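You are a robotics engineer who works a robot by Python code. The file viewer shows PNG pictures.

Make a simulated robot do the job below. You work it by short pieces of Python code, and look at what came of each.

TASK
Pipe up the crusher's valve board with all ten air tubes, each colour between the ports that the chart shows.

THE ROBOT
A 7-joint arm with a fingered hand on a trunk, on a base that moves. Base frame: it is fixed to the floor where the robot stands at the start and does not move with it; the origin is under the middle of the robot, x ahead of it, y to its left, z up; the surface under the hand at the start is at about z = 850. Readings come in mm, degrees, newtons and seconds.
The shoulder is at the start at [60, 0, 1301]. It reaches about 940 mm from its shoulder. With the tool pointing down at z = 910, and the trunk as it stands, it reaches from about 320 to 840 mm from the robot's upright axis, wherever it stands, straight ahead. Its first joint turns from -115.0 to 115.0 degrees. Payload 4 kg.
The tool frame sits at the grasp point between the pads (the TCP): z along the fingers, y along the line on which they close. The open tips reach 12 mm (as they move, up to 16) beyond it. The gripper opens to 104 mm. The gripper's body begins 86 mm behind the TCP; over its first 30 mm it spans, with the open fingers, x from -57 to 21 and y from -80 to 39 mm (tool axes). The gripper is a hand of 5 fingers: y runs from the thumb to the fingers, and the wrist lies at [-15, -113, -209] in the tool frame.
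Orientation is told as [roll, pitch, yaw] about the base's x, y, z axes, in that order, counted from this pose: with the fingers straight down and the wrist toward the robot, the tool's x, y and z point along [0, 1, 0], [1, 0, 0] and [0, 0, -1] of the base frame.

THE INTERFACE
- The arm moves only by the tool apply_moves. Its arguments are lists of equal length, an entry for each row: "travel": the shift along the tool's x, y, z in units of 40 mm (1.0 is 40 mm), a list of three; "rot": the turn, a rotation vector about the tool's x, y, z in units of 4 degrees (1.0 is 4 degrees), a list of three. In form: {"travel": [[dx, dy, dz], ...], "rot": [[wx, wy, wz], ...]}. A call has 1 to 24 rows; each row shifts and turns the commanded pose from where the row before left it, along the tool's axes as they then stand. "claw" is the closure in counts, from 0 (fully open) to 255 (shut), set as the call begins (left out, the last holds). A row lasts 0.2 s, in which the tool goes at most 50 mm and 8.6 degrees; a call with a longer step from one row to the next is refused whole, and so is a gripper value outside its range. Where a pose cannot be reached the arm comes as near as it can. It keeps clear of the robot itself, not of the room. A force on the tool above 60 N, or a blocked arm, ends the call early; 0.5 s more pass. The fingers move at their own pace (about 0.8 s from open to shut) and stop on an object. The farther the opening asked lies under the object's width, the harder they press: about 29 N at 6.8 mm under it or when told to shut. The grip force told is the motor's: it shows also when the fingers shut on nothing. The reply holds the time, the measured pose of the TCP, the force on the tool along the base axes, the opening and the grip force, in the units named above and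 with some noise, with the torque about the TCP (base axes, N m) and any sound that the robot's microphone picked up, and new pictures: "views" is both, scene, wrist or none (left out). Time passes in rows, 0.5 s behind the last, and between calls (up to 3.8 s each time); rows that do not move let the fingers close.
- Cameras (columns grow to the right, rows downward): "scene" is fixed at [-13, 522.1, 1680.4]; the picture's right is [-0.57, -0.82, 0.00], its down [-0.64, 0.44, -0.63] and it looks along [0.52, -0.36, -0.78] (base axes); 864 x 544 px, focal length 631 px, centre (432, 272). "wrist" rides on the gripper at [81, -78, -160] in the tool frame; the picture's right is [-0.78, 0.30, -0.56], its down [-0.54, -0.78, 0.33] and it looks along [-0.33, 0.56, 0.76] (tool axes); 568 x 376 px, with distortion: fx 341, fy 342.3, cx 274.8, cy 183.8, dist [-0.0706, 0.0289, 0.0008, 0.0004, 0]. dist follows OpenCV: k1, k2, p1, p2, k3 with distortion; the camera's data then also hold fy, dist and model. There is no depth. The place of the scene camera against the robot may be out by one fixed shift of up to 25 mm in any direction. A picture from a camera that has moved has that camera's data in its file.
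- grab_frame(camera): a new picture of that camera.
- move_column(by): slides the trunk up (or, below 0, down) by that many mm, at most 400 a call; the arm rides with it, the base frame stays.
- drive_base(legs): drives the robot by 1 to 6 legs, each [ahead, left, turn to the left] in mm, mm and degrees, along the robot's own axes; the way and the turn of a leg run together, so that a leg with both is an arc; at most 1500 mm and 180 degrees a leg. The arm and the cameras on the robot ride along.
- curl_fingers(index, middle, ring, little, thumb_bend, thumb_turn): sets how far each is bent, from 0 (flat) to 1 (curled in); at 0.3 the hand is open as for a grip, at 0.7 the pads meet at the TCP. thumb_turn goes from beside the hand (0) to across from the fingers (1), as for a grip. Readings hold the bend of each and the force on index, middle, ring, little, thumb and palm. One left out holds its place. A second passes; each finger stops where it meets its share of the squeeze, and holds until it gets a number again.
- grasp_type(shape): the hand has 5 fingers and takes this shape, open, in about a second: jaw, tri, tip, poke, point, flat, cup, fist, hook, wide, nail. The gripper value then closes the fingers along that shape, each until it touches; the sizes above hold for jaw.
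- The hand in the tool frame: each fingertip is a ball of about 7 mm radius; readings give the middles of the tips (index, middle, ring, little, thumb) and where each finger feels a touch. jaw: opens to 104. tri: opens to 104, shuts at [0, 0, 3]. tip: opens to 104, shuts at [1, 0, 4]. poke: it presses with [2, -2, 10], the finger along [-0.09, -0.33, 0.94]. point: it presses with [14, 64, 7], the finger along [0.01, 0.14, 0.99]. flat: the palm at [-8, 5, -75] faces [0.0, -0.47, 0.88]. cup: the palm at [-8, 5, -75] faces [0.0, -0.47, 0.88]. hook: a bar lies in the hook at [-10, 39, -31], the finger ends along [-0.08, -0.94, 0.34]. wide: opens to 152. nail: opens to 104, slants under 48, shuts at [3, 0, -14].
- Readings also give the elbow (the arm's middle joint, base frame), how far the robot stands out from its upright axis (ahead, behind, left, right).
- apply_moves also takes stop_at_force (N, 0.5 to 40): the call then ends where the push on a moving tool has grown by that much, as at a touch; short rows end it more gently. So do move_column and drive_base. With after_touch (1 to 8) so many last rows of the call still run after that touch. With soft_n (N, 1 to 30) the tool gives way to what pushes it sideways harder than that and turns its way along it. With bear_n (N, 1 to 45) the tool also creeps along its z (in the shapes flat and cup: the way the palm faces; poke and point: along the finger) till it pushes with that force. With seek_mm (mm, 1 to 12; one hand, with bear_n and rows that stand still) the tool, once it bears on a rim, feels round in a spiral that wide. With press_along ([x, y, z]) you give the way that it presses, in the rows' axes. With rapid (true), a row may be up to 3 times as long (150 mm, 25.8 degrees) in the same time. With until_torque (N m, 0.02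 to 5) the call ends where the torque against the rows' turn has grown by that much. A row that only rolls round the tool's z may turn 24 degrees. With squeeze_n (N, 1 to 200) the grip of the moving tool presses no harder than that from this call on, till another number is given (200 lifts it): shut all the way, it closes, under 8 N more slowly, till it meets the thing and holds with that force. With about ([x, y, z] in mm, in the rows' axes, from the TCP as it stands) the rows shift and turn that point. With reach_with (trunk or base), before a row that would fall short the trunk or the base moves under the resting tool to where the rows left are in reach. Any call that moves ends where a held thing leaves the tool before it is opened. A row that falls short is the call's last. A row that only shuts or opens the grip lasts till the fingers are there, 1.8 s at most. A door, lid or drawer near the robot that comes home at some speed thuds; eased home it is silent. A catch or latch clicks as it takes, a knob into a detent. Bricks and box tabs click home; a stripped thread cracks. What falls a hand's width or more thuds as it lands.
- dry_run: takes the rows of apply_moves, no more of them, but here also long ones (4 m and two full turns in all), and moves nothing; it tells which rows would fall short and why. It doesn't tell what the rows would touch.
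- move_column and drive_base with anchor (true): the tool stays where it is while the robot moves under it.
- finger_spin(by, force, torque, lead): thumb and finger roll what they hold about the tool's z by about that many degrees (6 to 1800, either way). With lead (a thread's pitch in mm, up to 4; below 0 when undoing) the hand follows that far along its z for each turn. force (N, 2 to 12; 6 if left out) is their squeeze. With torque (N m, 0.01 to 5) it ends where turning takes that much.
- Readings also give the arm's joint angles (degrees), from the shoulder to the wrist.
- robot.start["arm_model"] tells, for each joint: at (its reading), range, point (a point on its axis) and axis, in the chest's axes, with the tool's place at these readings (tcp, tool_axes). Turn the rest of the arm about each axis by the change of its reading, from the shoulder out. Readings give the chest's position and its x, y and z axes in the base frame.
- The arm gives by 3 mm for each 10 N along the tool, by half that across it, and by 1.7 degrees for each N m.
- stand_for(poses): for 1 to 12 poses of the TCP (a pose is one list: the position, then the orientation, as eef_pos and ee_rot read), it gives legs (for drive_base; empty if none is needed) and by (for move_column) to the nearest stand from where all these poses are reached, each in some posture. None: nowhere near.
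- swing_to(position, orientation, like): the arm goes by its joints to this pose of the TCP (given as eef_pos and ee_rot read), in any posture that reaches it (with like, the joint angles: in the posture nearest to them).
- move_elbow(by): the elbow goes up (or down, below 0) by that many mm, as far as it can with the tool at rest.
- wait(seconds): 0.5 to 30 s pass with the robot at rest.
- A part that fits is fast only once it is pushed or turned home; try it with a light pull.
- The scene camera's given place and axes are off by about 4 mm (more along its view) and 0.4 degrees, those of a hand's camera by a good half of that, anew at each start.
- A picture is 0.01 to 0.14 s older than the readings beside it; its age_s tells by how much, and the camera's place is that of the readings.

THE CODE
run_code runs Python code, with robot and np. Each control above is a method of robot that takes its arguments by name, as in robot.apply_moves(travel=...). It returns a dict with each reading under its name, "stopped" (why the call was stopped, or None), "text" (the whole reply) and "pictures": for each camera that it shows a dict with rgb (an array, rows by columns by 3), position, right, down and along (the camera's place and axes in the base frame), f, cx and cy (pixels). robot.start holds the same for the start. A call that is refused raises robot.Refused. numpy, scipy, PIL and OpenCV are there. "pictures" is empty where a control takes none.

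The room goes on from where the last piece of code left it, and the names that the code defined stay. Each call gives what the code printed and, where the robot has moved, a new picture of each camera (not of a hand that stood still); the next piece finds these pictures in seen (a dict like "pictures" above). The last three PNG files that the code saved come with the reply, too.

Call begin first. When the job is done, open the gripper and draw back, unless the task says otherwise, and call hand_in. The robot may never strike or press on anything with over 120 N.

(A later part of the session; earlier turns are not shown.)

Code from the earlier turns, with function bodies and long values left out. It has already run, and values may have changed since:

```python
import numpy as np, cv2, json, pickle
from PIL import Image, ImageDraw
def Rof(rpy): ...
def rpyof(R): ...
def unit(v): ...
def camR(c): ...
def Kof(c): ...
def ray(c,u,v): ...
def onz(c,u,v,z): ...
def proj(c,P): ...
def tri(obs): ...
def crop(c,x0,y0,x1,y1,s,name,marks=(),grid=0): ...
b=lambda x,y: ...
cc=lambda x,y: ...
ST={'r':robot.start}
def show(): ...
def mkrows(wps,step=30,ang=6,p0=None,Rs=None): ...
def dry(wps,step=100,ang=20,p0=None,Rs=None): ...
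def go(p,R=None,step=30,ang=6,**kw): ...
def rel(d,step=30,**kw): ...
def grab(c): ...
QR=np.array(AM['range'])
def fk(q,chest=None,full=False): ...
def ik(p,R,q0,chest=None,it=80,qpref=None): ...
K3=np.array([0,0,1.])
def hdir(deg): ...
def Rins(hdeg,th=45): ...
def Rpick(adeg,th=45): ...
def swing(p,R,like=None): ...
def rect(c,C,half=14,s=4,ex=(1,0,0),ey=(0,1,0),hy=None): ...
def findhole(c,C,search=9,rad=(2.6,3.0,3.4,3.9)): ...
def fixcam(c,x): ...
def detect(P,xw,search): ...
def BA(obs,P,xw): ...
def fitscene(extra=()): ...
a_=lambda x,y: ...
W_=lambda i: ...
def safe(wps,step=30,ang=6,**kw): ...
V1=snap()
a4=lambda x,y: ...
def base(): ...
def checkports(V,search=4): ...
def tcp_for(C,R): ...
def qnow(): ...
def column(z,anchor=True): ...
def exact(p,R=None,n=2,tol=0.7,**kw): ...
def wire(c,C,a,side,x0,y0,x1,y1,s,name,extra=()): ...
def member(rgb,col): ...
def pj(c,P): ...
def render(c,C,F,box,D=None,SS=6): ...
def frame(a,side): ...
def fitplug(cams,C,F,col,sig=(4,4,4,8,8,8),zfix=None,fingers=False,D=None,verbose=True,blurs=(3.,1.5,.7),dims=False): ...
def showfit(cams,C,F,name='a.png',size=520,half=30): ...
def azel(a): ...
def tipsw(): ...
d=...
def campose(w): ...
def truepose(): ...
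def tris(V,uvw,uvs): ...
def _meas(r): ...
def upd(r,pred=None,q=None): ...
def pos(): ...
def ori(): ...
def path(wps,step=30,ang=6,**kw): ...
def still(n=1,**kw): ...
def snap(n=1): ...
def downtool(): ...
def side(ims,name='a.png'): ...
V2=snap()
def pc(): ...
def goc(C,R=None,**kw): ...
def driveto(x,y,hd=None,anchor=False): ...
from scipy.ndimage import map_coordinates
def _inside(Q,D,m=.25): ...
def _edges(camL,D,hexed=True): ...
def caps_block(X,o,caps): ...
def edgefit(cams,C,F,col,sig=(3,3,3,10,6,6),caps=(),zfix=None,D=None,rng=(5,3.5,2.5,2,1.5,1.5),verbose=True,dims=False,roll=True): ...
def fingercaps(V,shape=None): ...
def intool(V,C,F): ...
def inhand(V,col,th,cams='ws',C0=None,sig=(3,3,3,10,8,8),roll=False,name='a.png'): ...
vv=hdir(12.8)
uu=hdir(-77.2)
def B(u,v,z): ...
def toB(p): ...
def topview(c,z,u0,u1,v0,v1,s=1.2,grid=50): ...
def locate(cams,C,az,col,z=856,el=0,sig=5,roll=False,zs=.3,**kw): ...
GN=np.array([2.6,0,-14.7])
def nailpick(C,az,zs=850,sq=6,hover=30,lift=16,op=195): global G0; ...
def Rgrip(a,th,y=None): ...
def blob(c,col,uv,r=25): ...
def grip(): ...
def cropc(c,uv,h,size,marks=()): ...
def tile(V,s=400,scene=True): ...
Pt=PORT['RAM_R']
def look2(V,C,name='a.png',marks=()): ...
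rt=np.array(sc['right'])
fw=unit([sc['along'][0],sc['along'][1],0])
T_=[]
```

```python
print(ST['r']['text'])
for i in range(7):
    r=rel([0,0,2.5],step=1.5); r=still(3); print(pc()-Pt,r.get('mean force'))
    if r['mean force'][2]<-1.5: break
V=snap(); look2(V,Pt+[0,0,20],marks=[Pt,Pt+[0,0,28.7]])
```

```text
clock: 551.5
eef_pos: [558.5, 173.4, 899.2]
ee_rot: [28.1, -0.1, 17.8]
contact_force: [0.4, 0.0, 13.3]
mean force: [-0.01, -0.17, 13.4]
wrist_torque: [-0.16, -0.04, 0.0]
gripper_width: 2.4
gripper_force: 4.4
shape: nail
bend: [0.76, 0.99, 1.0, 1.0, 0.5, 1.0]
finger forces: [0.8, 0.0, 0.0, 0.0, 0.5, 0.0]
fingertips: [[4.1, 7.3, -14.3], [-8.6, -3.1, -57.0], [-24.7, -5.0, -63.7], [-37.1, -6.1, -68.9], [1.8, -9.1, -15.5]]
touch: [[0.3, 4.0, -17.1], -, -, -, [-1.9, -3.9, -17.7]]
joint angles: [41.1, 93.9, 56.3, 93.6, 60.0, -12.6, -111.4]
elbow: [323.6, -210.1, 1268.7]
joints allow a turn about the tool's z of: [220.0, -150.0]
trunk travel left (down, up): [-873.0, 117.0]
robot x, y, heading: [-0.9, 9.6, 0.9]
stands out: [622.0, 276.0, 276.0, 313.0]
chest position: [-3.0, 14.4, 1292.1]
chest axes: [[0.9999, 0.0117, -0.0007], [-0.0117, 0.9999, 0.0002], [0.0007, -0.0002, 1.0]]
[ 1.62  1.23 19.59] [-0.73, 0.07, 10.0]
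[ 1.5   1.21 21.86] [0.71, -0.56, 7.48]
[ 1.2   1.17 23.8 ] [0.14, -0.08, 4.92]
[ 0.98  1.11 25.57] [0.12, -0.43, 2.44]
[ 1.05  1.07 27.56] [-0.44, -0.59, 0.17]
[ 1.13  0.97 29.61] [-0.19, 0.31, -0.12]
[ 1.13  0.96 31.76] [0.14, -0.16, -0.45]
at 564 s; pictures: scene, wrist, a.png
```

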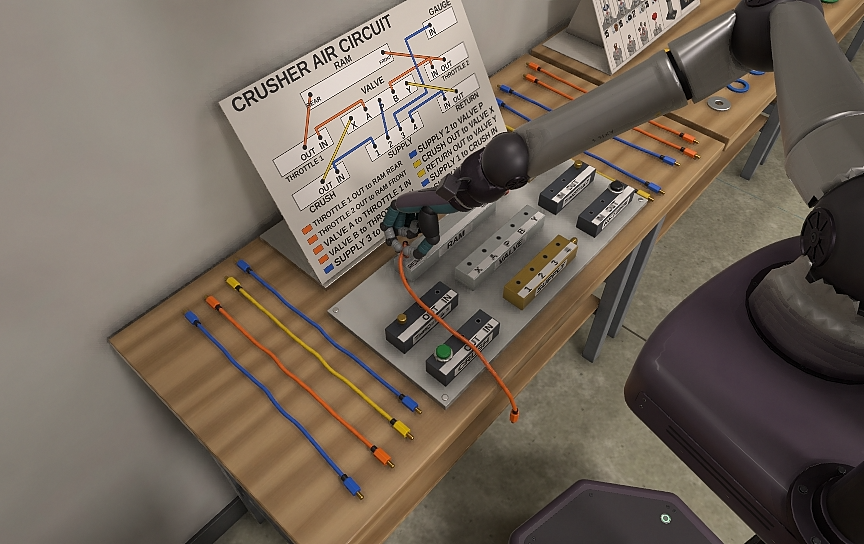

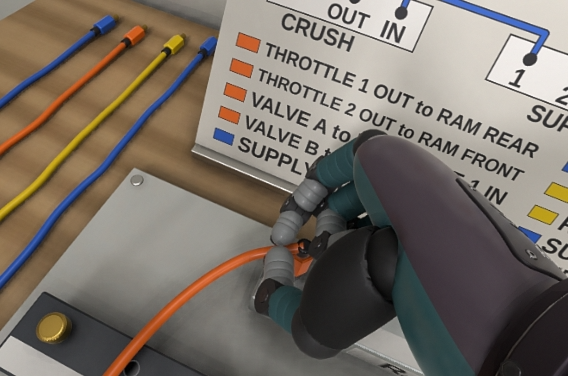

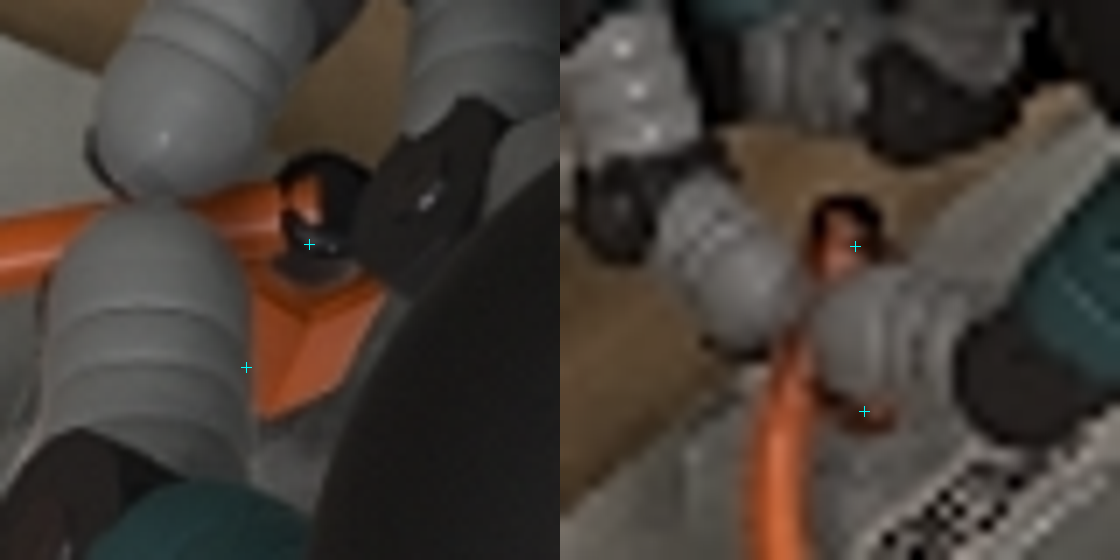

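```python
T_=[]
for i in range(4):
    r=rel([0,0,2.0],step=1.5); r=still(5); V=snap(); print(pc()-Pt,r.get('mean force'))
    J=Image.new('RGB',(400,800)); J.paste(cropc(V['w'],(295,262),35,400),(0,0)); J.paste(cropc(V['s'],proj(V['s'],Pt+[0,0,20]),18,400,marks=[proj(V['s'],Pt),proj(V['s'],Pt+[0,0,28.7])]),(0,400)); T_.append(J)
    if r['mean force'][2]<-2: break
side(T_)
```

```text
[ 0.86  1.12 33.66] [-0.24, 0.31, -0.47]
[ 0.78  1.26 35.54] [-0.16, 0.15, -0.75]
[ 0.63  1.45 37.3 ] [-0.48, -0.14, -0.64]
[ 0.68  1.33 39.21] [-0.62, 0.35, -0.65]
at 574 s; pictures: scene, wrist, a.png
```

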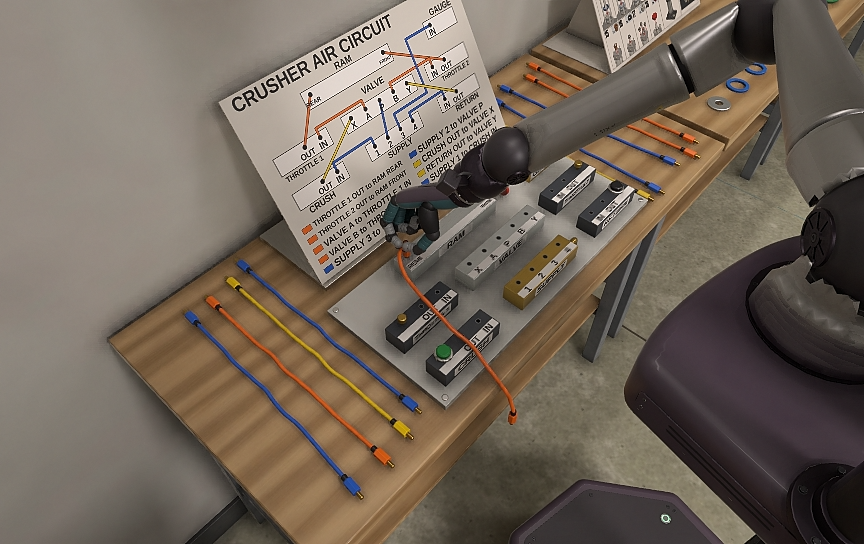

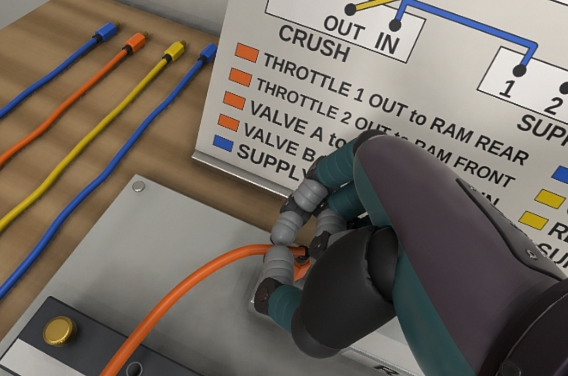

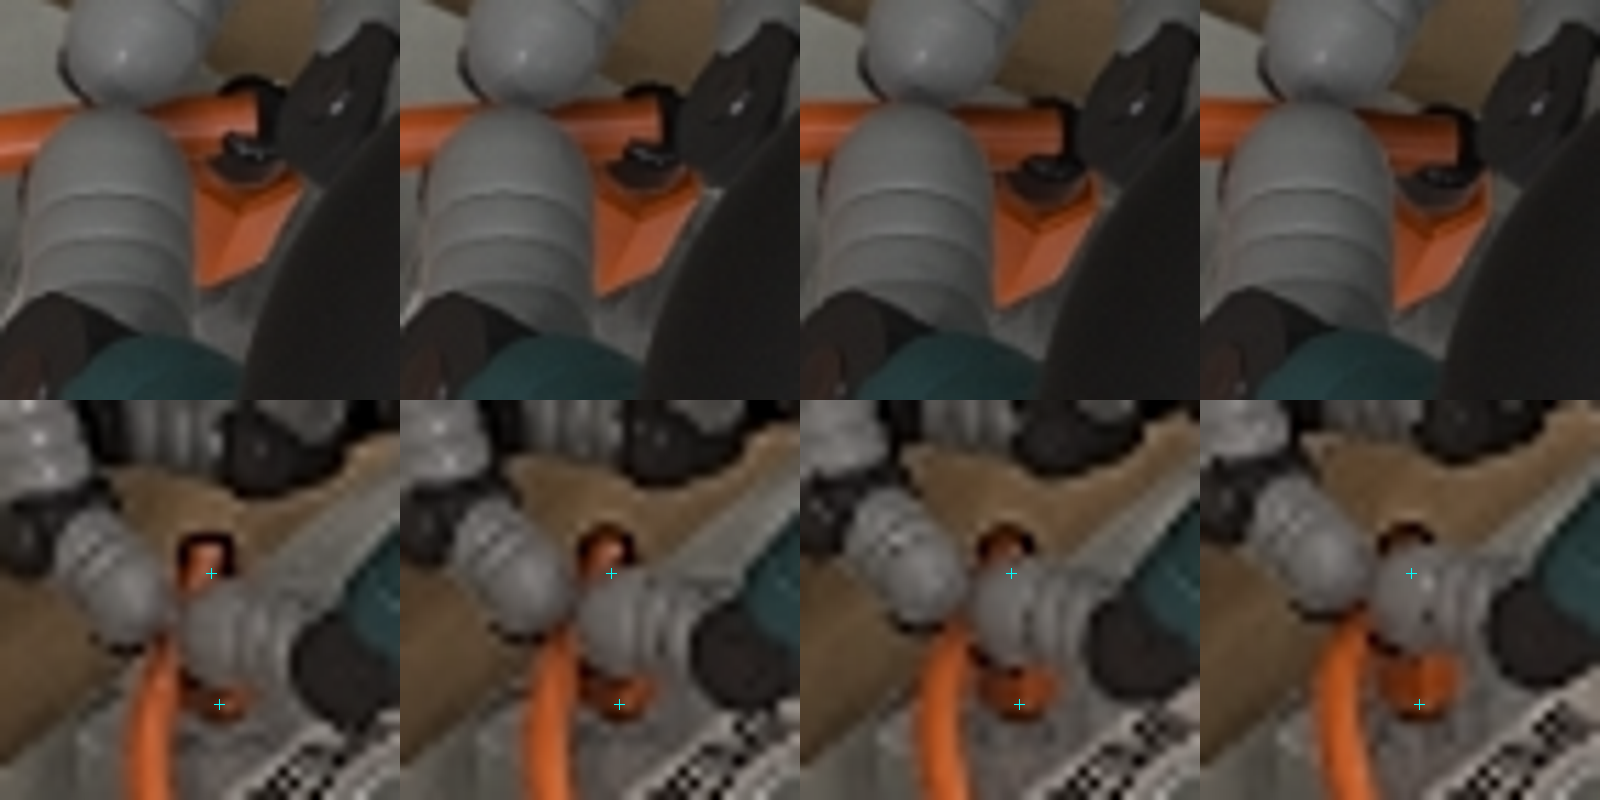

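```python
rel([0,0,-5],step=2); still(5,claw=200,squeeze_n=200); rel([0,0,40],step=8)
G0=GN.copy()
R=Rpick(283,55); goc(Pt+uu*10+vv*10+[0,0,55],R); Va=snap()
R=Rpick(283,90); goc(Pt+uu*30+vv*10+[0,0,65],R); Vb=snap()
C,F=edgefit([Va['w'],Vb['w'],Vb['s']],Pt+[0,0,14],frame(-K3,uu),'o'); print(C-Pt,azel(F[:,0]))
side([cropc(c,proj(c,Pt+[0,0,14]),h,500,marks=[proj(c,Pt),proj(c,Pt+[0,0,28.7])]) for c,h in ((Va['w'],45),(Vb['w'],45),(Vb['s'],18))])
```

```text
edgefit score 186 sd [0.19 0.15 0.08 1.   0.35 0.58] 
[ 0.52  1.55 14.33] [239.6 -87.1]
at 584 s; pictures: scene, wrist, a.png
```

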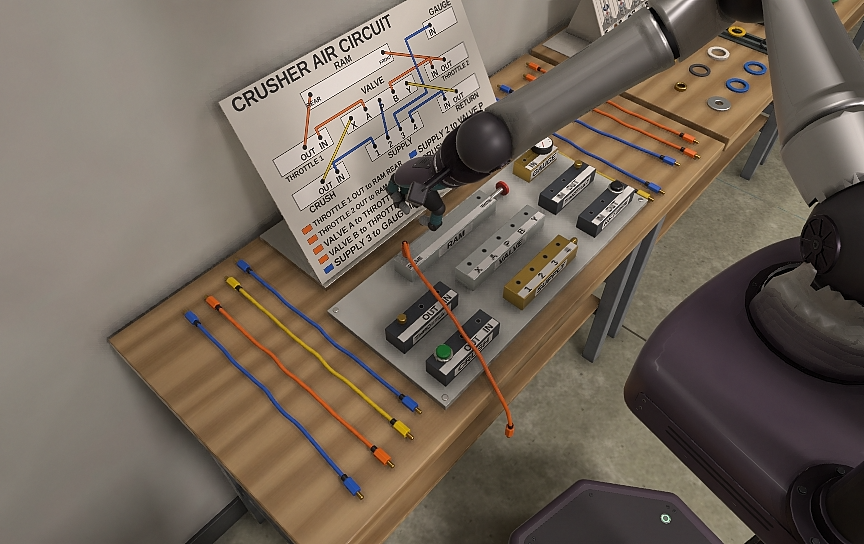

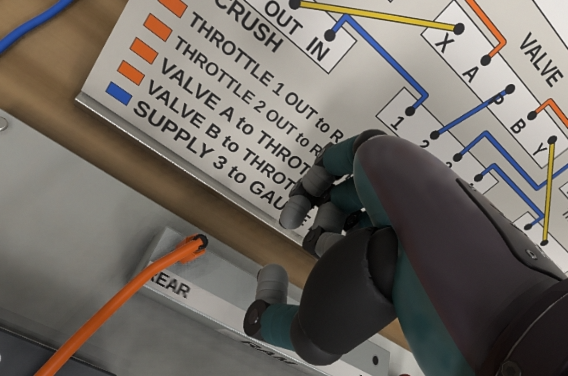

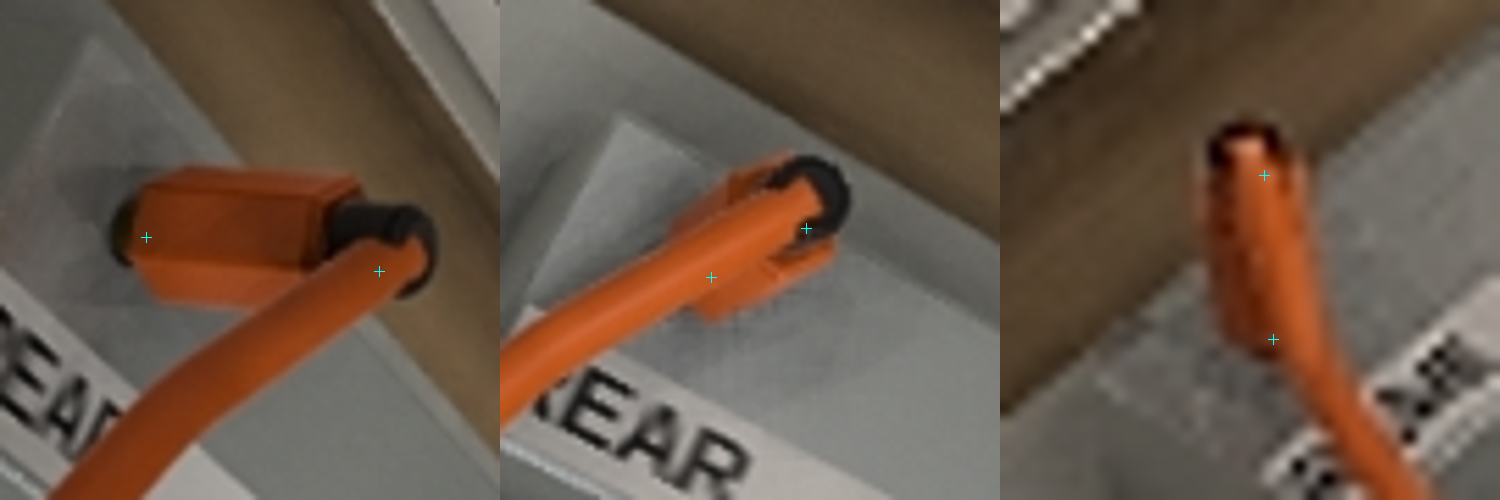

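```python
top=C-F[:,0]*18.5; print(top-Pt)
still(5,claw=255,squeeze_n=8); t=np.array(ST['r']['fingertips']); G0=(t[0]+t[4])/2; print(G0)
R=Rpick(283,90); goc(top+[0,0,20],R,step=10); goc(top+[0,0,10],R,step=4)
for i in range(22):
    r=rel([0,0,-1],step=1); r=still(3); f=r['mean force']; print(np.round(pc()-Pt,1),np.round(ST['meas'][2]+G0@ori()[2]-893,1),f,r['finger forces'][0],r['finger forces'][4])
    if f[2]>20: break
V=snap(); look2(V,Pt+[0,0,20],marks=[Pt,Pt+[0,0,28.7]])
```

```text
[ 0.98  2.35 32.8 ]
[  2.7  -2.  -14.5]
[ 1.   1.5 41.9] 41.7 [0.17, 0.3, -0.09] 0.0 0.1
[ 0.9  1.6 41. ] 41.2 [0.3, -0.1, 1.44] 0.0 0.1
[ 0.8  1.6 40.2] 40.9 [-0.71, -0.02, 3.58] 0.0 0.0
[ 1.   1.5 39.5] 41.3 [-0.49, -0.3, 4.32] 0.1 0.0
[ 1.   1.6 38.9] 41.1 [0.02, -0.34, 6.16] 0.0 0.0
[ 1.3  1.5 38.3] 39.5 [-0.5, -0.42, 8.16] 0.1 0.0
[ 1.5  1.2 37.8] 40.3 [-0.4, -0.34, 10.08] 0.0 0.0
[ 2.4  1.7 40.8] 40.2 [-0.5, -0.18, 10.16] 0.1 0.1
[ 2.3  1.7 39.6] 38.8 [-0.75, -0.89, 12.31] 0.0 0.1
[ 2.2  1.7 38.9] 38.7 [-1.01, -0.63, 12.72] 0.0 0.0
[ 2.2  1.6 38.2] 39.1 [-1.24, -0.7, 13.64] 0.0 0.1
[ 2.1  1.5 37.5] 38.6 [-0.79, -1.03, 14.81] 0.1 0.0
NOTE: heard: snap
[ 2.1  1.5 36.8] 35.6 [-0.81, -1.05, 12.02] 0.0 0.1
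[ 1.9  1.4 35.4] 35.4 [-0.52, -1.19, 12.5] 0.1 0.0
[ 1.7  1.2 34.2] 35.3 [-1.39, -1.55, 15.23] 0.1 0.1
[ 1.6  1.1 33.3] 35.1 [-2.27, -1.74, 17.51] 0.0 0.0
[ 1.5  1.1 32.6] 33.3 [-2.43, -2.12, 19.2] 0.0 0.0
[ 1.5  1.1 32. ] 33.1 [-2.49, -2.29, 21.03] 0.1 0.1
at 609 s; pictures: scene, wrist, a.png
```

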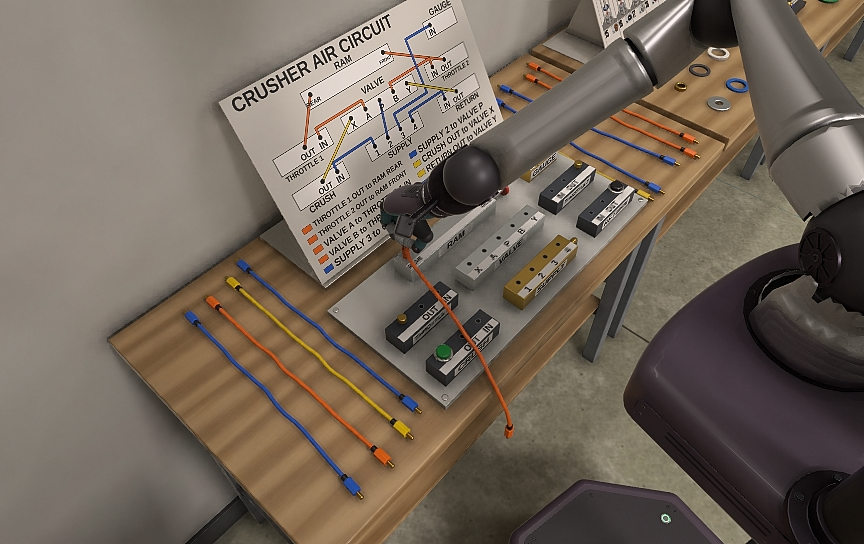

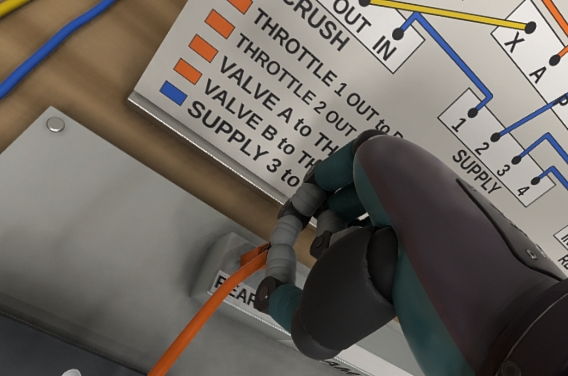

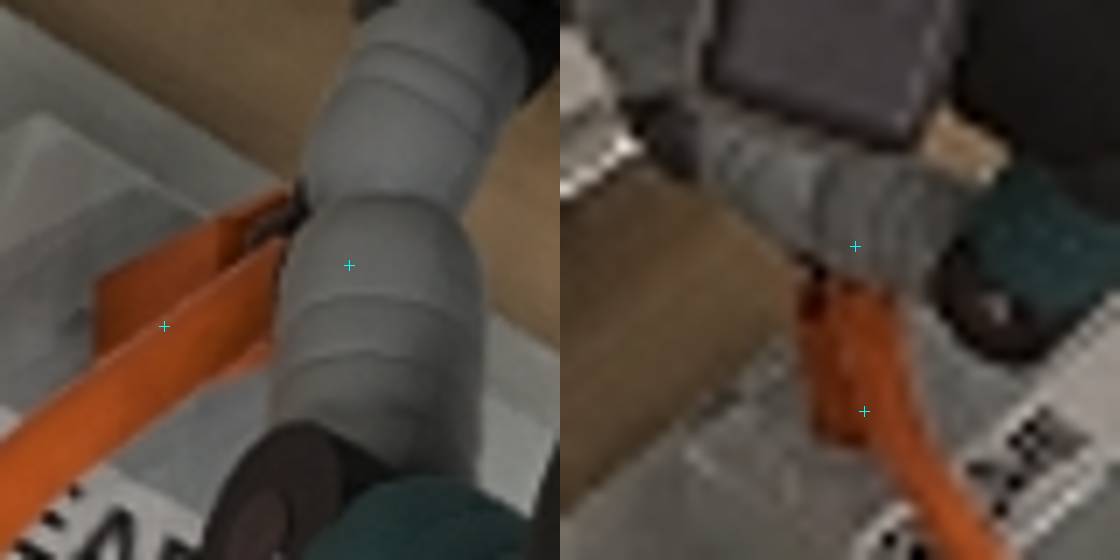

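```python
rel([0,0,12],step=3); rel([0,0,25]); still(3,claw=200,squeeze_n=200); G0=GN.copy()
R=Rpick(283,55); goc(Pt+uu*10+vv*10+[0,0,55],R); Va=snap()
C,F=edgefit([Va['w'],Va['s']],Pt+[0,0,11],frame(-K3,uu),'o'); print(C-Pt,azel(F[:,0]))
safe([(tcp_for(B(-110,-60,1010),Rpick(283,75)),Rpick(283,75)),(tcp_for(B(-110,-190,900),Rpick(283,60)),Rpick(283,60))]); Vb=snap(); show()
side([cropc(Va['w'],proj(Va['w'],Pt+[0,0,14]),45,450,marks=[proj(Va['w'],Pt),proj(Va['w'],Pt+[0,0,28.7])]),cropc(Va['s'],(508,425),25,450)])
```

```text
edgefit score 104 sd [0.57 0.6  0.32 1.33 0.59 1.2 ] 
[ 2.21 -0.85  7.78] [174.3 -86.6]
NOT GOING: would fall short: row 11, 12 (row 11: the arm would meet the robot's body; short by 11.0 mm and 1.0 degrees; the last pose is in reach with the trunk moved by 50.0 mm; with reach_with the robot looks for a place from which the rows are in reach)
fingertips at the last pose, as now bent (base frame): [[318.0, 79.0, 900.0], [295.0, 81.0, 934.0], [294.0, 70.0, 949.0], [294.0, 64.0, 961.0], [282.0, 70.0, 901.0]]
Traceback (most recent call last):
  File "code78", line 5, in <module>
    safe([(tcp_for(B(-110,-60,1010),Rpick(283,75)),Rpick(283,75)),(tcp_for(B(-110,-190,900),Rpick(283,60)),Rpick(283,60))]); Vb=snap(); show()
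    ~~~~^^^^^^^^^^^^^^^^^^^^^^^^^^^^^^^^^^^^^^^^^^^^^^^^^^^^^^^^^^^^^^^^^^^^^^^^^^^^^^^^^^^^^^^^^^^^^^^^^^^^^^^^^^^^^^^^^^^
  File "code11", line 12, in safe
    print('NOT GOING:',d['text']); raise RuntimeError('reach')
                                   ^^^^^^^^^^^^^^^^^^^^^^^^^^^
RuntimeError: reach
at 615 s; pictures: scene, wrist
```

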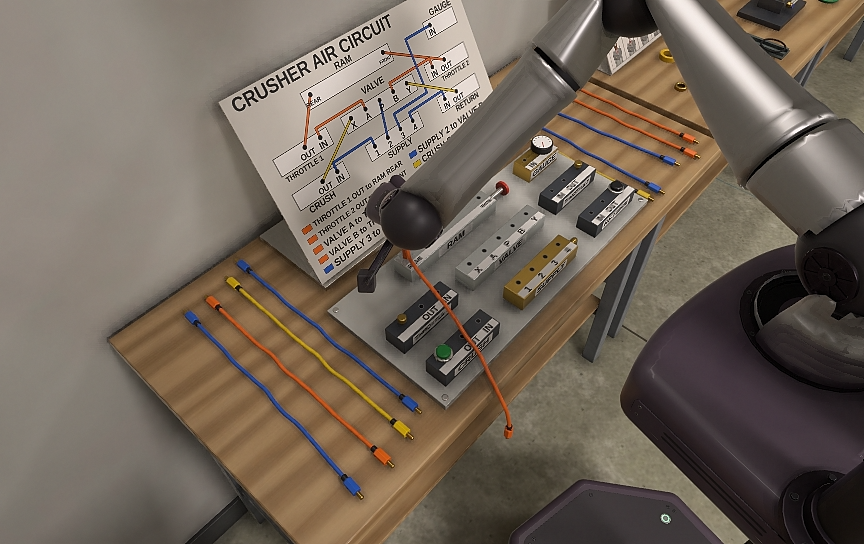

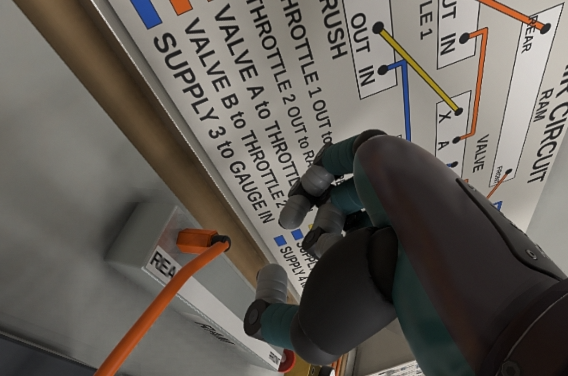

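```python
goc(B(-110,0,1020),Rpick(283,80)); column(1400); 
goc(B(-90,-170,900),Rpick(283,60)); Vb=snap(); show()
side([cropc(Va['w'],proj(Va['w'],Pt+[0,0,14]),45,450,marks=[proj(Va['w'],Pt),proj(Va['w'],Pt+[0,0,28.7])]),cropc(Va['s'],(508,425),25,450)])
```

```text
t 621.0 p [326.4, 53.2, 890.1] rpy [-29.9, -0.1, 13.0] F [0.6, -0.2, -0.1] T [-0.01, 0.0, 0.0] w 22.4 gf 0.1 ff [0.0, 0.1, 0.0, 0.1, 0.1, 0.0] q [22.6, 108.9, 27.4, 117.3, 10.1, -94.5, -69.0]
at 621 s; pictures: scene, wrist, a.png
```

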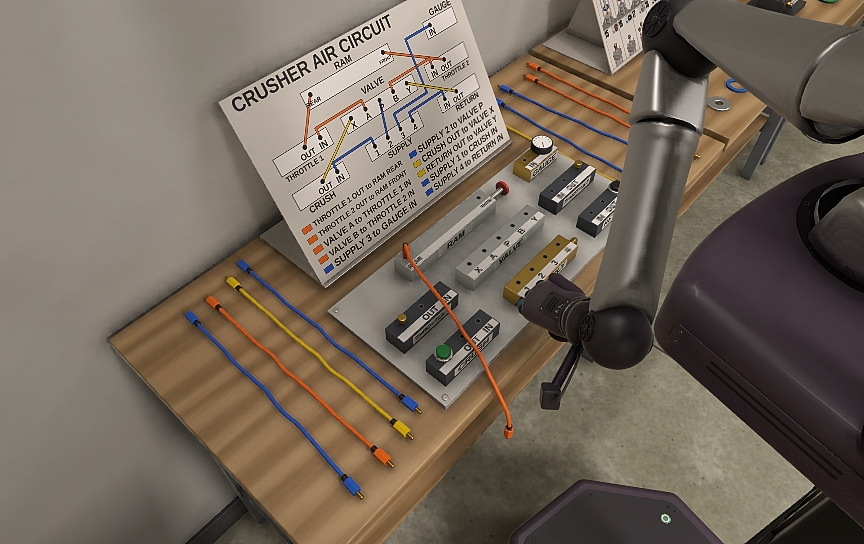

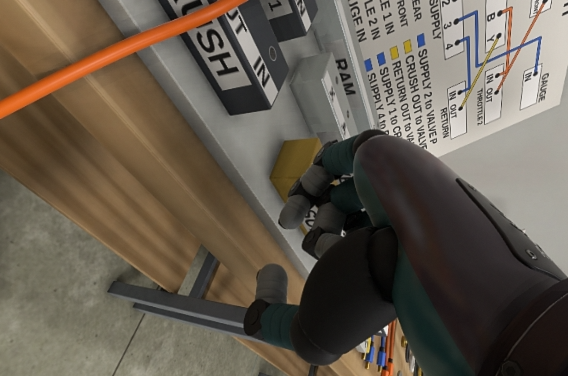

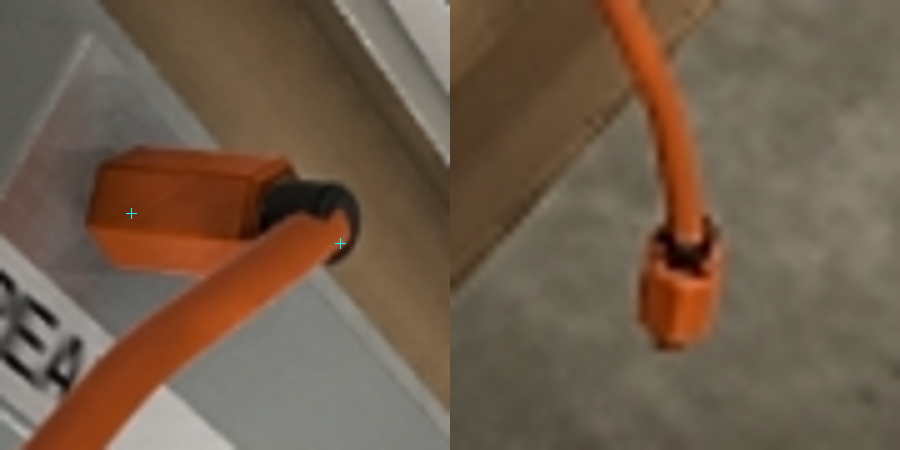

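```python
g=onz(Vb['s'],509,432,830); print(toB(g))
R=Rpick(283,60)
safe([(tcp_for(B(-90,-190,950),R),R),(tcp_for(B(-170,-250,950),R),R),(tcp_for(g+uu*35+[0,0,65],R),R)]); V=snap(); show()
```

```text
[-236.03 -212.24  830.  ]
t 624.6 p [261.9, 150.4, 884.4] rpy [-29.8, -0.1, 13.0] F [0.1, 1.4, 0.1] T [0.0, 0.0, -0.03] w 22.4 gf 0.0 ff [0.1, 0.1, 0.0, 0.0, 0.0, 0.0] q [-17.7, 106.2, 30.4, 112.2, 40.4, -94.9, -43.4]
at 625 s; pictures: scene, wrist
```

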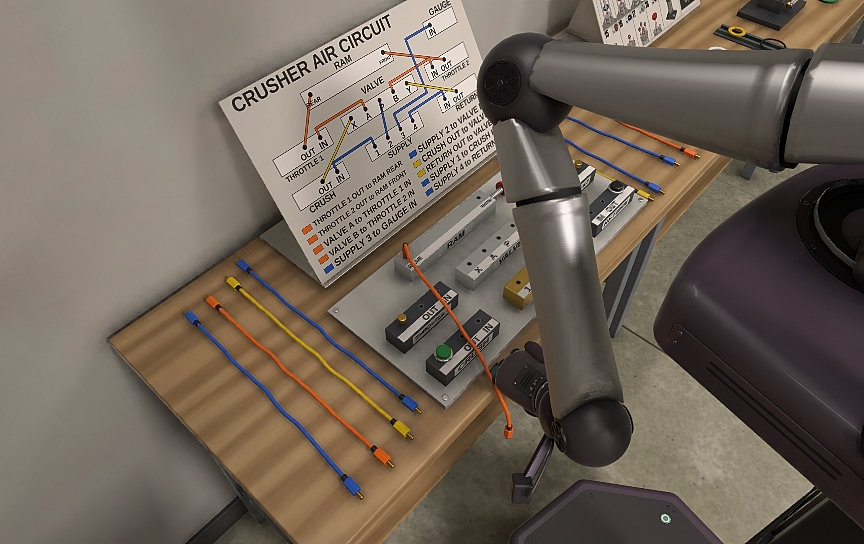

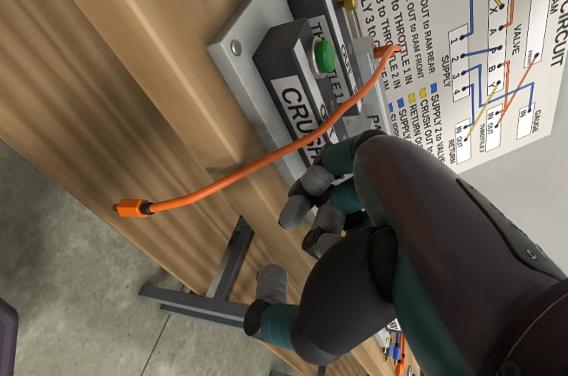

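```python
def locate3(cams,C,a,col,sig=5,**kw):
    a=unit(a); sd=np.cross(a,K3) if abs(a[2])<.95 else uu
    C,F=fitplug(cams,C,frame(a,sd),col,sig=(sig,sig,sig,15,15,1),verbose=False,blurs=(4.,2.,1.))
    C,F=edgefit(cams,C,F,col,sig=(2,2,2,15,8,8),rng=(3,2,1.5,1.5),**kw)
    print('plug',C,'B',toB(C),'az/el',azel(F[:,0])); return C,F
C0,e=tri([(V['w'],130,208),(V['s'],509,433)]); print(C0,toB(C0),e)
Cf,Ff=locate3([V['w'],V['s']],C0,[-.2,0,-1],'o'); showfit([V['w'],V['s']],Cf,Ff,half=45)
```

```text
[266.61 176.07 775.17] [-214.41 -200.56  775.17] [array([0.4, 1.3]), array([-0.6,  0.1])]
edgefit score 150 sd [0.97 0.49 0.71 1.23 0.8  0.82] 
plug [271.96 172.76 770.38] B [-209.99 -196.08  770.38] az/el [136.5 -82.5]
at 625 s; pictures: a.png
```

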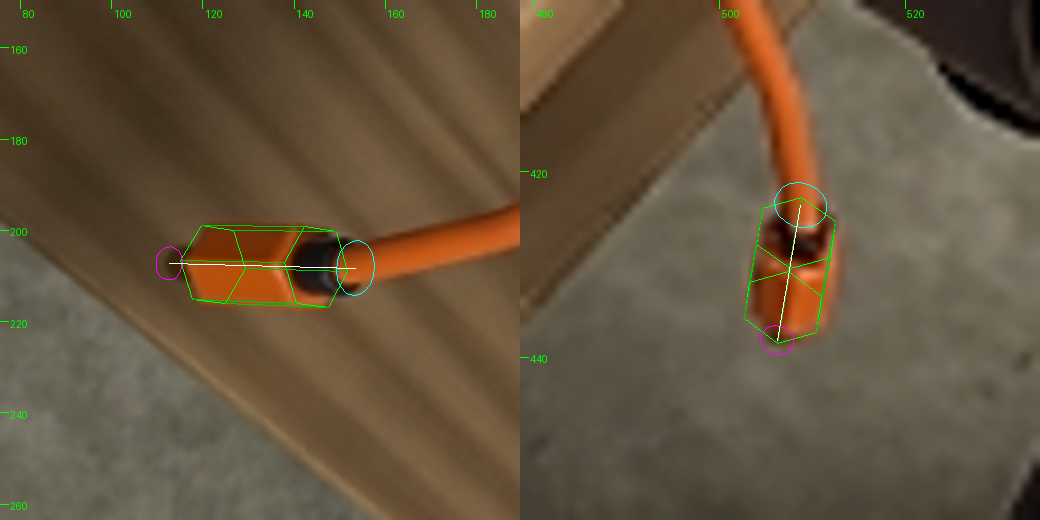

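```python
def bestq(p,R,chest=None,n=14,seed=0,ref=None):
    rs=np.random.RandomState(seed); out=[]
    for i in range(n):
        q0=np.array([rs.uniform(-50,50),rs.uniform(50,100),rs.uniform(-40,40),90,rs.uniform(-140,140),rs.uniform(-90,90),rs.uniform(-150,150)])
        q,e=ik(np.array(p,float),R,q0,chest,it=60)
        if e<1:
            m=np.abs((q-QR.mean(1))/((QR[:,1]-QR[:,0])/2)).max()
            if not any(np.abs(q-o[1]).max()<25 for o in out): out.append((m,q))
    out.sort(key=lambda t:t[0]); return out
for az in (13,330,283,240,193,150,103,60):
    o=bestq(tcp_for(B(-160,-40,905),Rpick(az,90)),Rpick(az,90),n=8)
    print(az,[(round(m,2),np.round(q).tolist()) for m,q in o[:2]])
```

```text
13 [(np.float64(0.5), [34.0, 102.0, 49.0, 84.0, -48.0, 32.0, -86.0]), (np.float64(0.55), [-22.0, 87.0, -21.0, 84.0, -90.0, -57.0, 14.0])]
330 [(np.float64(0.3), [21.0, 89.0, 26.0, 99.0, -38.0, -17.0, -45.0]), (np.float64(0.32), [-0.0, 83.0, 6.0, 99.0, -52.0, -33.0, -8.0])]
283 [(np.float64(0.4), [-27.0, 84.0, -6.0, 107.0, 5.0, -46.0, 11.0]), (np.float64(0.43), [-0.0, 86.0, 17.0, 107.0, 9.0, -49.0, -25.0])]
240 [(np.float64(0.4), [-44.0, 83.0, -10.0, 101.0, 61.0, -30.0, 14.0]), (np.float64(0.45), [-19.0, 84.0, 14.0, 101.0, 56.0, -51.0, -6.0])]
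193 [(np.float64(0.57), [-13.0, 90.0, 29.0, 85.0, 92.0, -66.0, -6.0]), (np.float64(0.64), [-72.0, 98.0, -44.0, 85.0, 39.0, 37.0, 103.0])]
150 [(np.float64(0.7), [-3.0, 99.0, 44.0, 70.0, 106.0, -81.0, 9.0]), (np.float64(0.76), [-60.0, 100.0, -46.0, 70.0, 45.0, 65.0, 132.0])]
103 [(np.float64(0.73), [10.0, 107.0, 60.0, 62.0, 112.0, -84.0, 36.0]), (np.float64(0.73), [-49.0, 103.0, -52.0, 62.0, -112.0, -84.0, -22.0])]
60 [(np.float64(0.68), [-37.0, 97.0, -40.0, 68.0, -104.0, -78.0, 2.0]), (np.float64(0.69), [26.0, 113.0, 68.0, 68.0, 113.0, -73.0, 66.0])]
at 625 s; pictures: none, as the robot has not moved
```

```python
lib9 = r'''
def tubeplane(c,col,X,d,half=14,win=12):
    """plane through the camera and the tube's centre line near X (direction about d)"""
    m=member(c['rgb'],col); pts=[]
    for s in np.linspace(-half,half,9):
        P=X+unit(d)*s; uv=proj(c,P); t=unit(proj(c,P+unit(d))-uv); n=np.array([-t[1],t[0]]); k=c['f']/np.linalg.norm(P-c['position'])
        ss=np.arange(-win*k,win*k,.25); pr=map_coordinates(m,[uv[1]+n[1]*ss,uv[0]+n[0]*ss],order=1)
        from scipy.ndimage import label as _lab
        L,nl=_lab(pr>.5); best=None
        for j in range(1,nl+1):
            ix=np.where(L==j)[0]; w=len(ix)*.25/k
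            if ix[0]==0 or ix[-1]==len(ss)-1 or w<3.5 or w>9: continue
            cen=ss[ix].mean()
            if best is None or abs(cen)<abs(best): best=cen
        if best is not None: pts.append(uv+n*best)
    if len(pts)<3: return None
    Rr=np.array([ray(c,*p) for p in pts]); nrm=np.linalg.svd(Rr)[2][-1]
    return nrm,np.array(c['position']),len(pts)
def tubeline(cams,col,X,d,half=12,win=12):
    X=np.array(X,float); d=unit(d)
    for it in range(3):
        pl=[p for p in (tubeplane(c,col,X,d,half,win if it==0 else 7) for c in cams) if p is not None]
        N=np.array([p[0] for p in pl]); b_=np.array([p[0]@p[1] for p in pl]); w=np.array([250/np.linalg.norm(p[1]-X) for p in pl])
        d2=np.linalg.svd(np.r_[N*w[:,None],.02*(np.eye(3)-np.outer(d,d))])[2][-1]; d=d2*np.sign(d2@d)
        X=X+np.linalg.lstsq(np.r_[N*w[:,None],[d],.02*np.eye(3)],np.r_[(b_-N@X)*w,0,0,0,0],rcond=None)[0]
    print('tube at',toB(X),'az/el',azel(d),'n',[p[2] for p in pl],'res',N@X-b_,'sv',np.linalg.svd(N)[1])
    return X,d
'''
open('lib9.py','w').write(lib9); exec(lib9)
goc(pc()+[0,0,120]); R=Rpick(13,90)
swing(tcp_for(B(-150,-40,1020),R),R,[34,95,49,90,-48,32,-86]); show()
goc(B(-150,-30,955),R); V1=snap()
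goc(B(-245,-30,955),R); V2=snap()
X,d=tubeline([V1['w'],V2['w']],'o',B(-170,-40,900),vv)
side([cropc(c,proj(c,X),h,450,marks=[proj(c,X+d*s) for s in (-15,0,15)]) for c,h in ((V1['w'],100),(V2['w'],100),(V1['s'],50))])
```

```text
NOT GOING: would fall short: row 3, 4 (row 3: the arm would meet the robot's body; short by 9.0 mm and 0.0 degrees; the last pose is in reach with the trunk moved by -200.0 mm; with reach_with the robot looks for a place from which the rows are in reach)
fingertips at the last pose, as now bent (base frame): [[277.0, 164.0, 1014.0], [254.0, 166.0, 1048.0], [253.0, 155.0, 1064.0], [254.0, 148.0, 1075.0], [241.0, 155.0, 1015.0]]
Traceback (most recent call last):
  File "code83", line 31, in <module>
    goc(pc()+[0,0,120]); R=Rpick(13,90)
    ~~~^^^^^^^^^^^^^^^^
  File "code29", line 5, in goc
    return safe([(tcp_for(C,R),R)],**kw)
  File "code11", line 12, in safe
    print('NOT GOING:',d['text']); raise RuntimeError('reach')
                                   ^^^^^^^^^^^^^^^^^^^^^^^^^^^
RuntimeError: reach
at 625 s; pictures: scene, wrist
```

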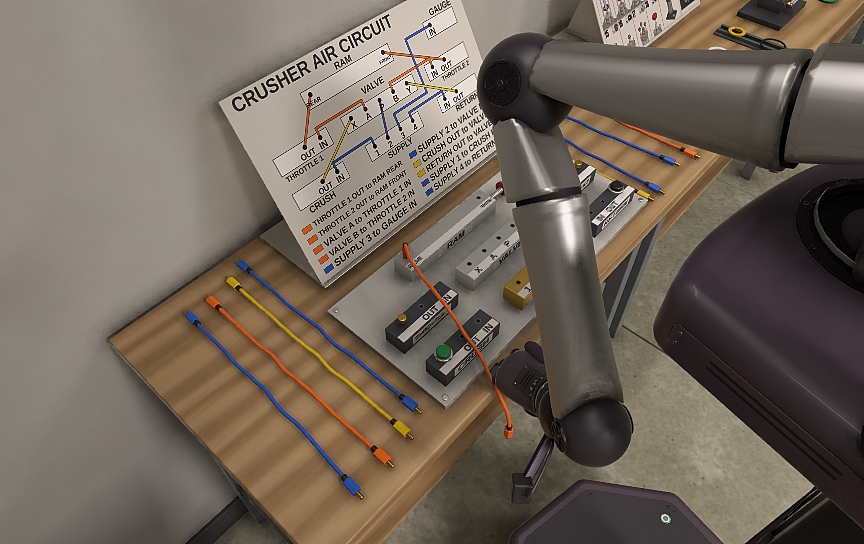

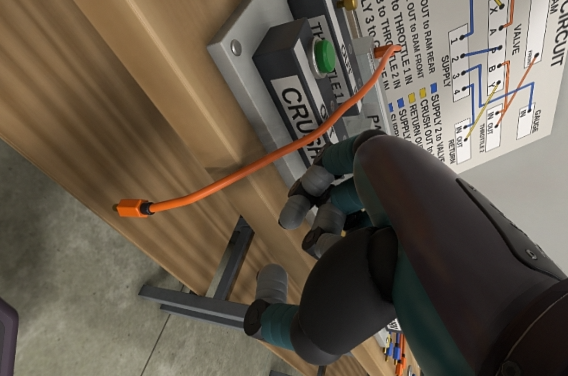

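```python
driveto(-70,0,anchor=True)
safe([(tcp_for(pc()+[0,0,60],ori()),ori()),(tcp_for(B(-170,-100,1020),Rpick(283,90)),Rpick(283,90))]); column(1330); R=Rpick(13,90)
swing(tcp_for(B(-150,-40,1020),R),R,[34,85,49,90,-48,32,-86]); show()
goc(B(-150,-30,955),R); V1=snap()
goc(B(-245,-30,955),R); V2=snap()
X,d=tubeline([V1['w'],V2['w']],'o',B(-170,-40,900),vv)
side([cropc(c,proj(c,X),h,450,marks=[proj(c,X+d*s) for s in (-15,0,15)]) for c,h in ((V1['w'],100),(V2['w'],100),(V1['s'],50))])
```

```text
base [-73.4   5.6   0.9] chest [-72.6, 7.7, 1402.2]
t 633.7 p [441.1, 148.4, 1004.9] rpy [0.0, -0.1, 103.0] F [-0.2, -0.3, 0.3] T [-0.03, 0.01, -0.02] w 22.4 gf 0.0 ff [0.0, 0.0, 0.0, 0.0, 0.0, 0.1] q [34.1, 79.5, 59.2, 87.9, -33.3, 45.8, -82.3]
Traceback (most recent call last):
  File "code84", line 7, in <module>
    X,d=tubeline([V1['w'],V2['w']],'o',B(-170,-40,900),vv)
        ~~~~~~~~^^^^^^^^^^^^^^^^^^^^^^^^^^^^^^^^^^^^^^^^^^
ValueError: all the input array dimensions except for the concatenation axis must match exactly, but along dimension 1, the array at index 0 has size 0 and the array at index 1 has size 3
at 638 s; pictures: scene, wrist
```

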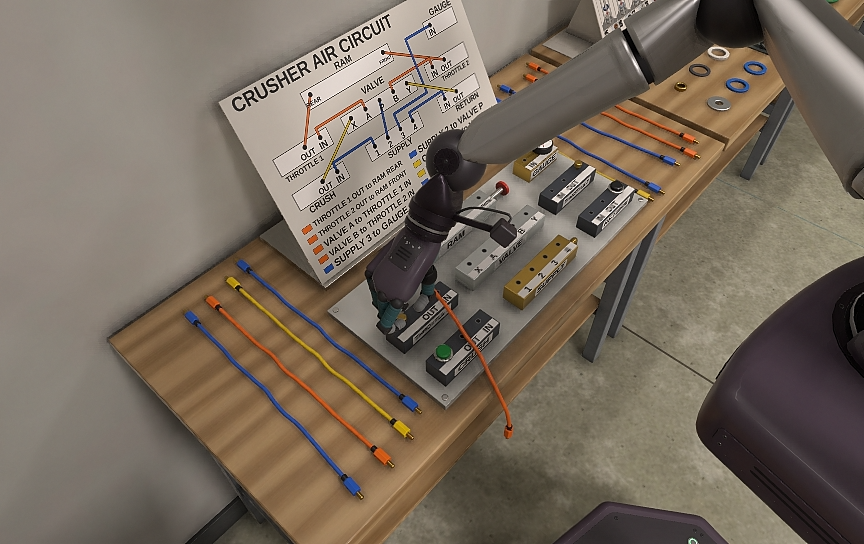

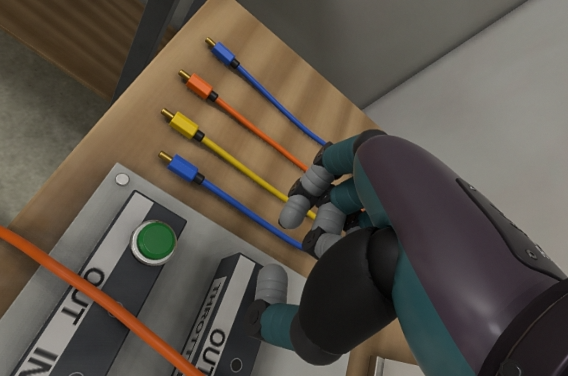

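```python
print(toB(onz(V2['w'],160,345,897)),toB(onz(V2['w'],100,296,897)))
X0=onz(V2['w'],160,345,897); d0=unit(onz(V2['w'],190,372,897)-onz(V2['w'],130,320,897))
for c in (V1['w'],V2['w'],V2['s']): print(tubeplane(c,'o',X0,d0,12,14))
side([cropc(c,proj(c,X0),h,450,marks=[proj(c,X0+d0*s) for s in (-15,0,15)]) for c,h in ((V1['w'],100),(V2['w'],100),(V2['s'],50))])
```

```text
[-181.67  -51.36  897.  ] [-191.12  -92.72  897.  ]
(array([ 0.07, -0.86, -0.51]), array([ 384.82,   59.14, 1101.93]), 9)
(array([0.  , 0.99, 0.13]), array([ 364.72,  149.65, 1103.17]), 9)
(array([ 0.12,  0.93, -0.34]), array([ -10.5 ,  507.89, 1670.36]), 9)
at 638 s; pictures: a.png
```

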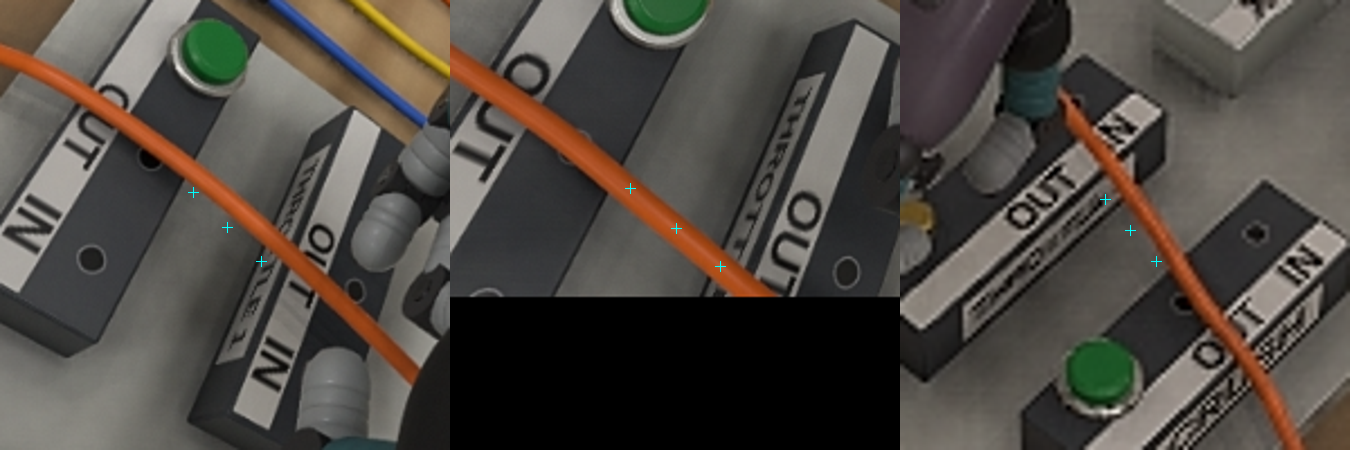

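```python
X,d=tubeline([V1['w'],V2['w'],V2['s']],'o',onz(V2['w'],170,353,910),d0,win=14)
def Rx(xdir,zpref=-K3):
    x=unit(xdir); z=unit(zpref-x*(zpref@x)); return np.array([x,np.cross(z,x),z]).T
GP=np.array([2.6,-0.5,-10.5])   # pocket between nails and pads
G0=GP.copy(); R=Rx(-d); print(rpyof(R))
goc(X+[0,0,35],R,claw=205,squeeze_n=200); goc(X,R,step=6); V=snap(); T_=[tile(V)]
still(9,claw=255,squeeze_n=5); grip(); V=snap(); T_.append(tile(V))
rel([0,0,30],step=6); V=snap(); T_.append(tile(V)); side(T_)
```

```text
tube at [-178.61  -49.2   913.75] az/el [357.6  10. ] n [9, 9, 9] res [ 0.08 -0.1  -1.1 ] sv [1.62 0.62 0.01]
[-10.01   0.    87.63]
w 0.0 gf 5.1 ff [0.0, 0.1] tips [  3.9   5.6 -13.3] [  2.8 -10.9 -14. ] z [916.  916.9] F [0.2, 0.5, -1.4] touch None
at 646 s; pictures: scene, wrist, a.png
```

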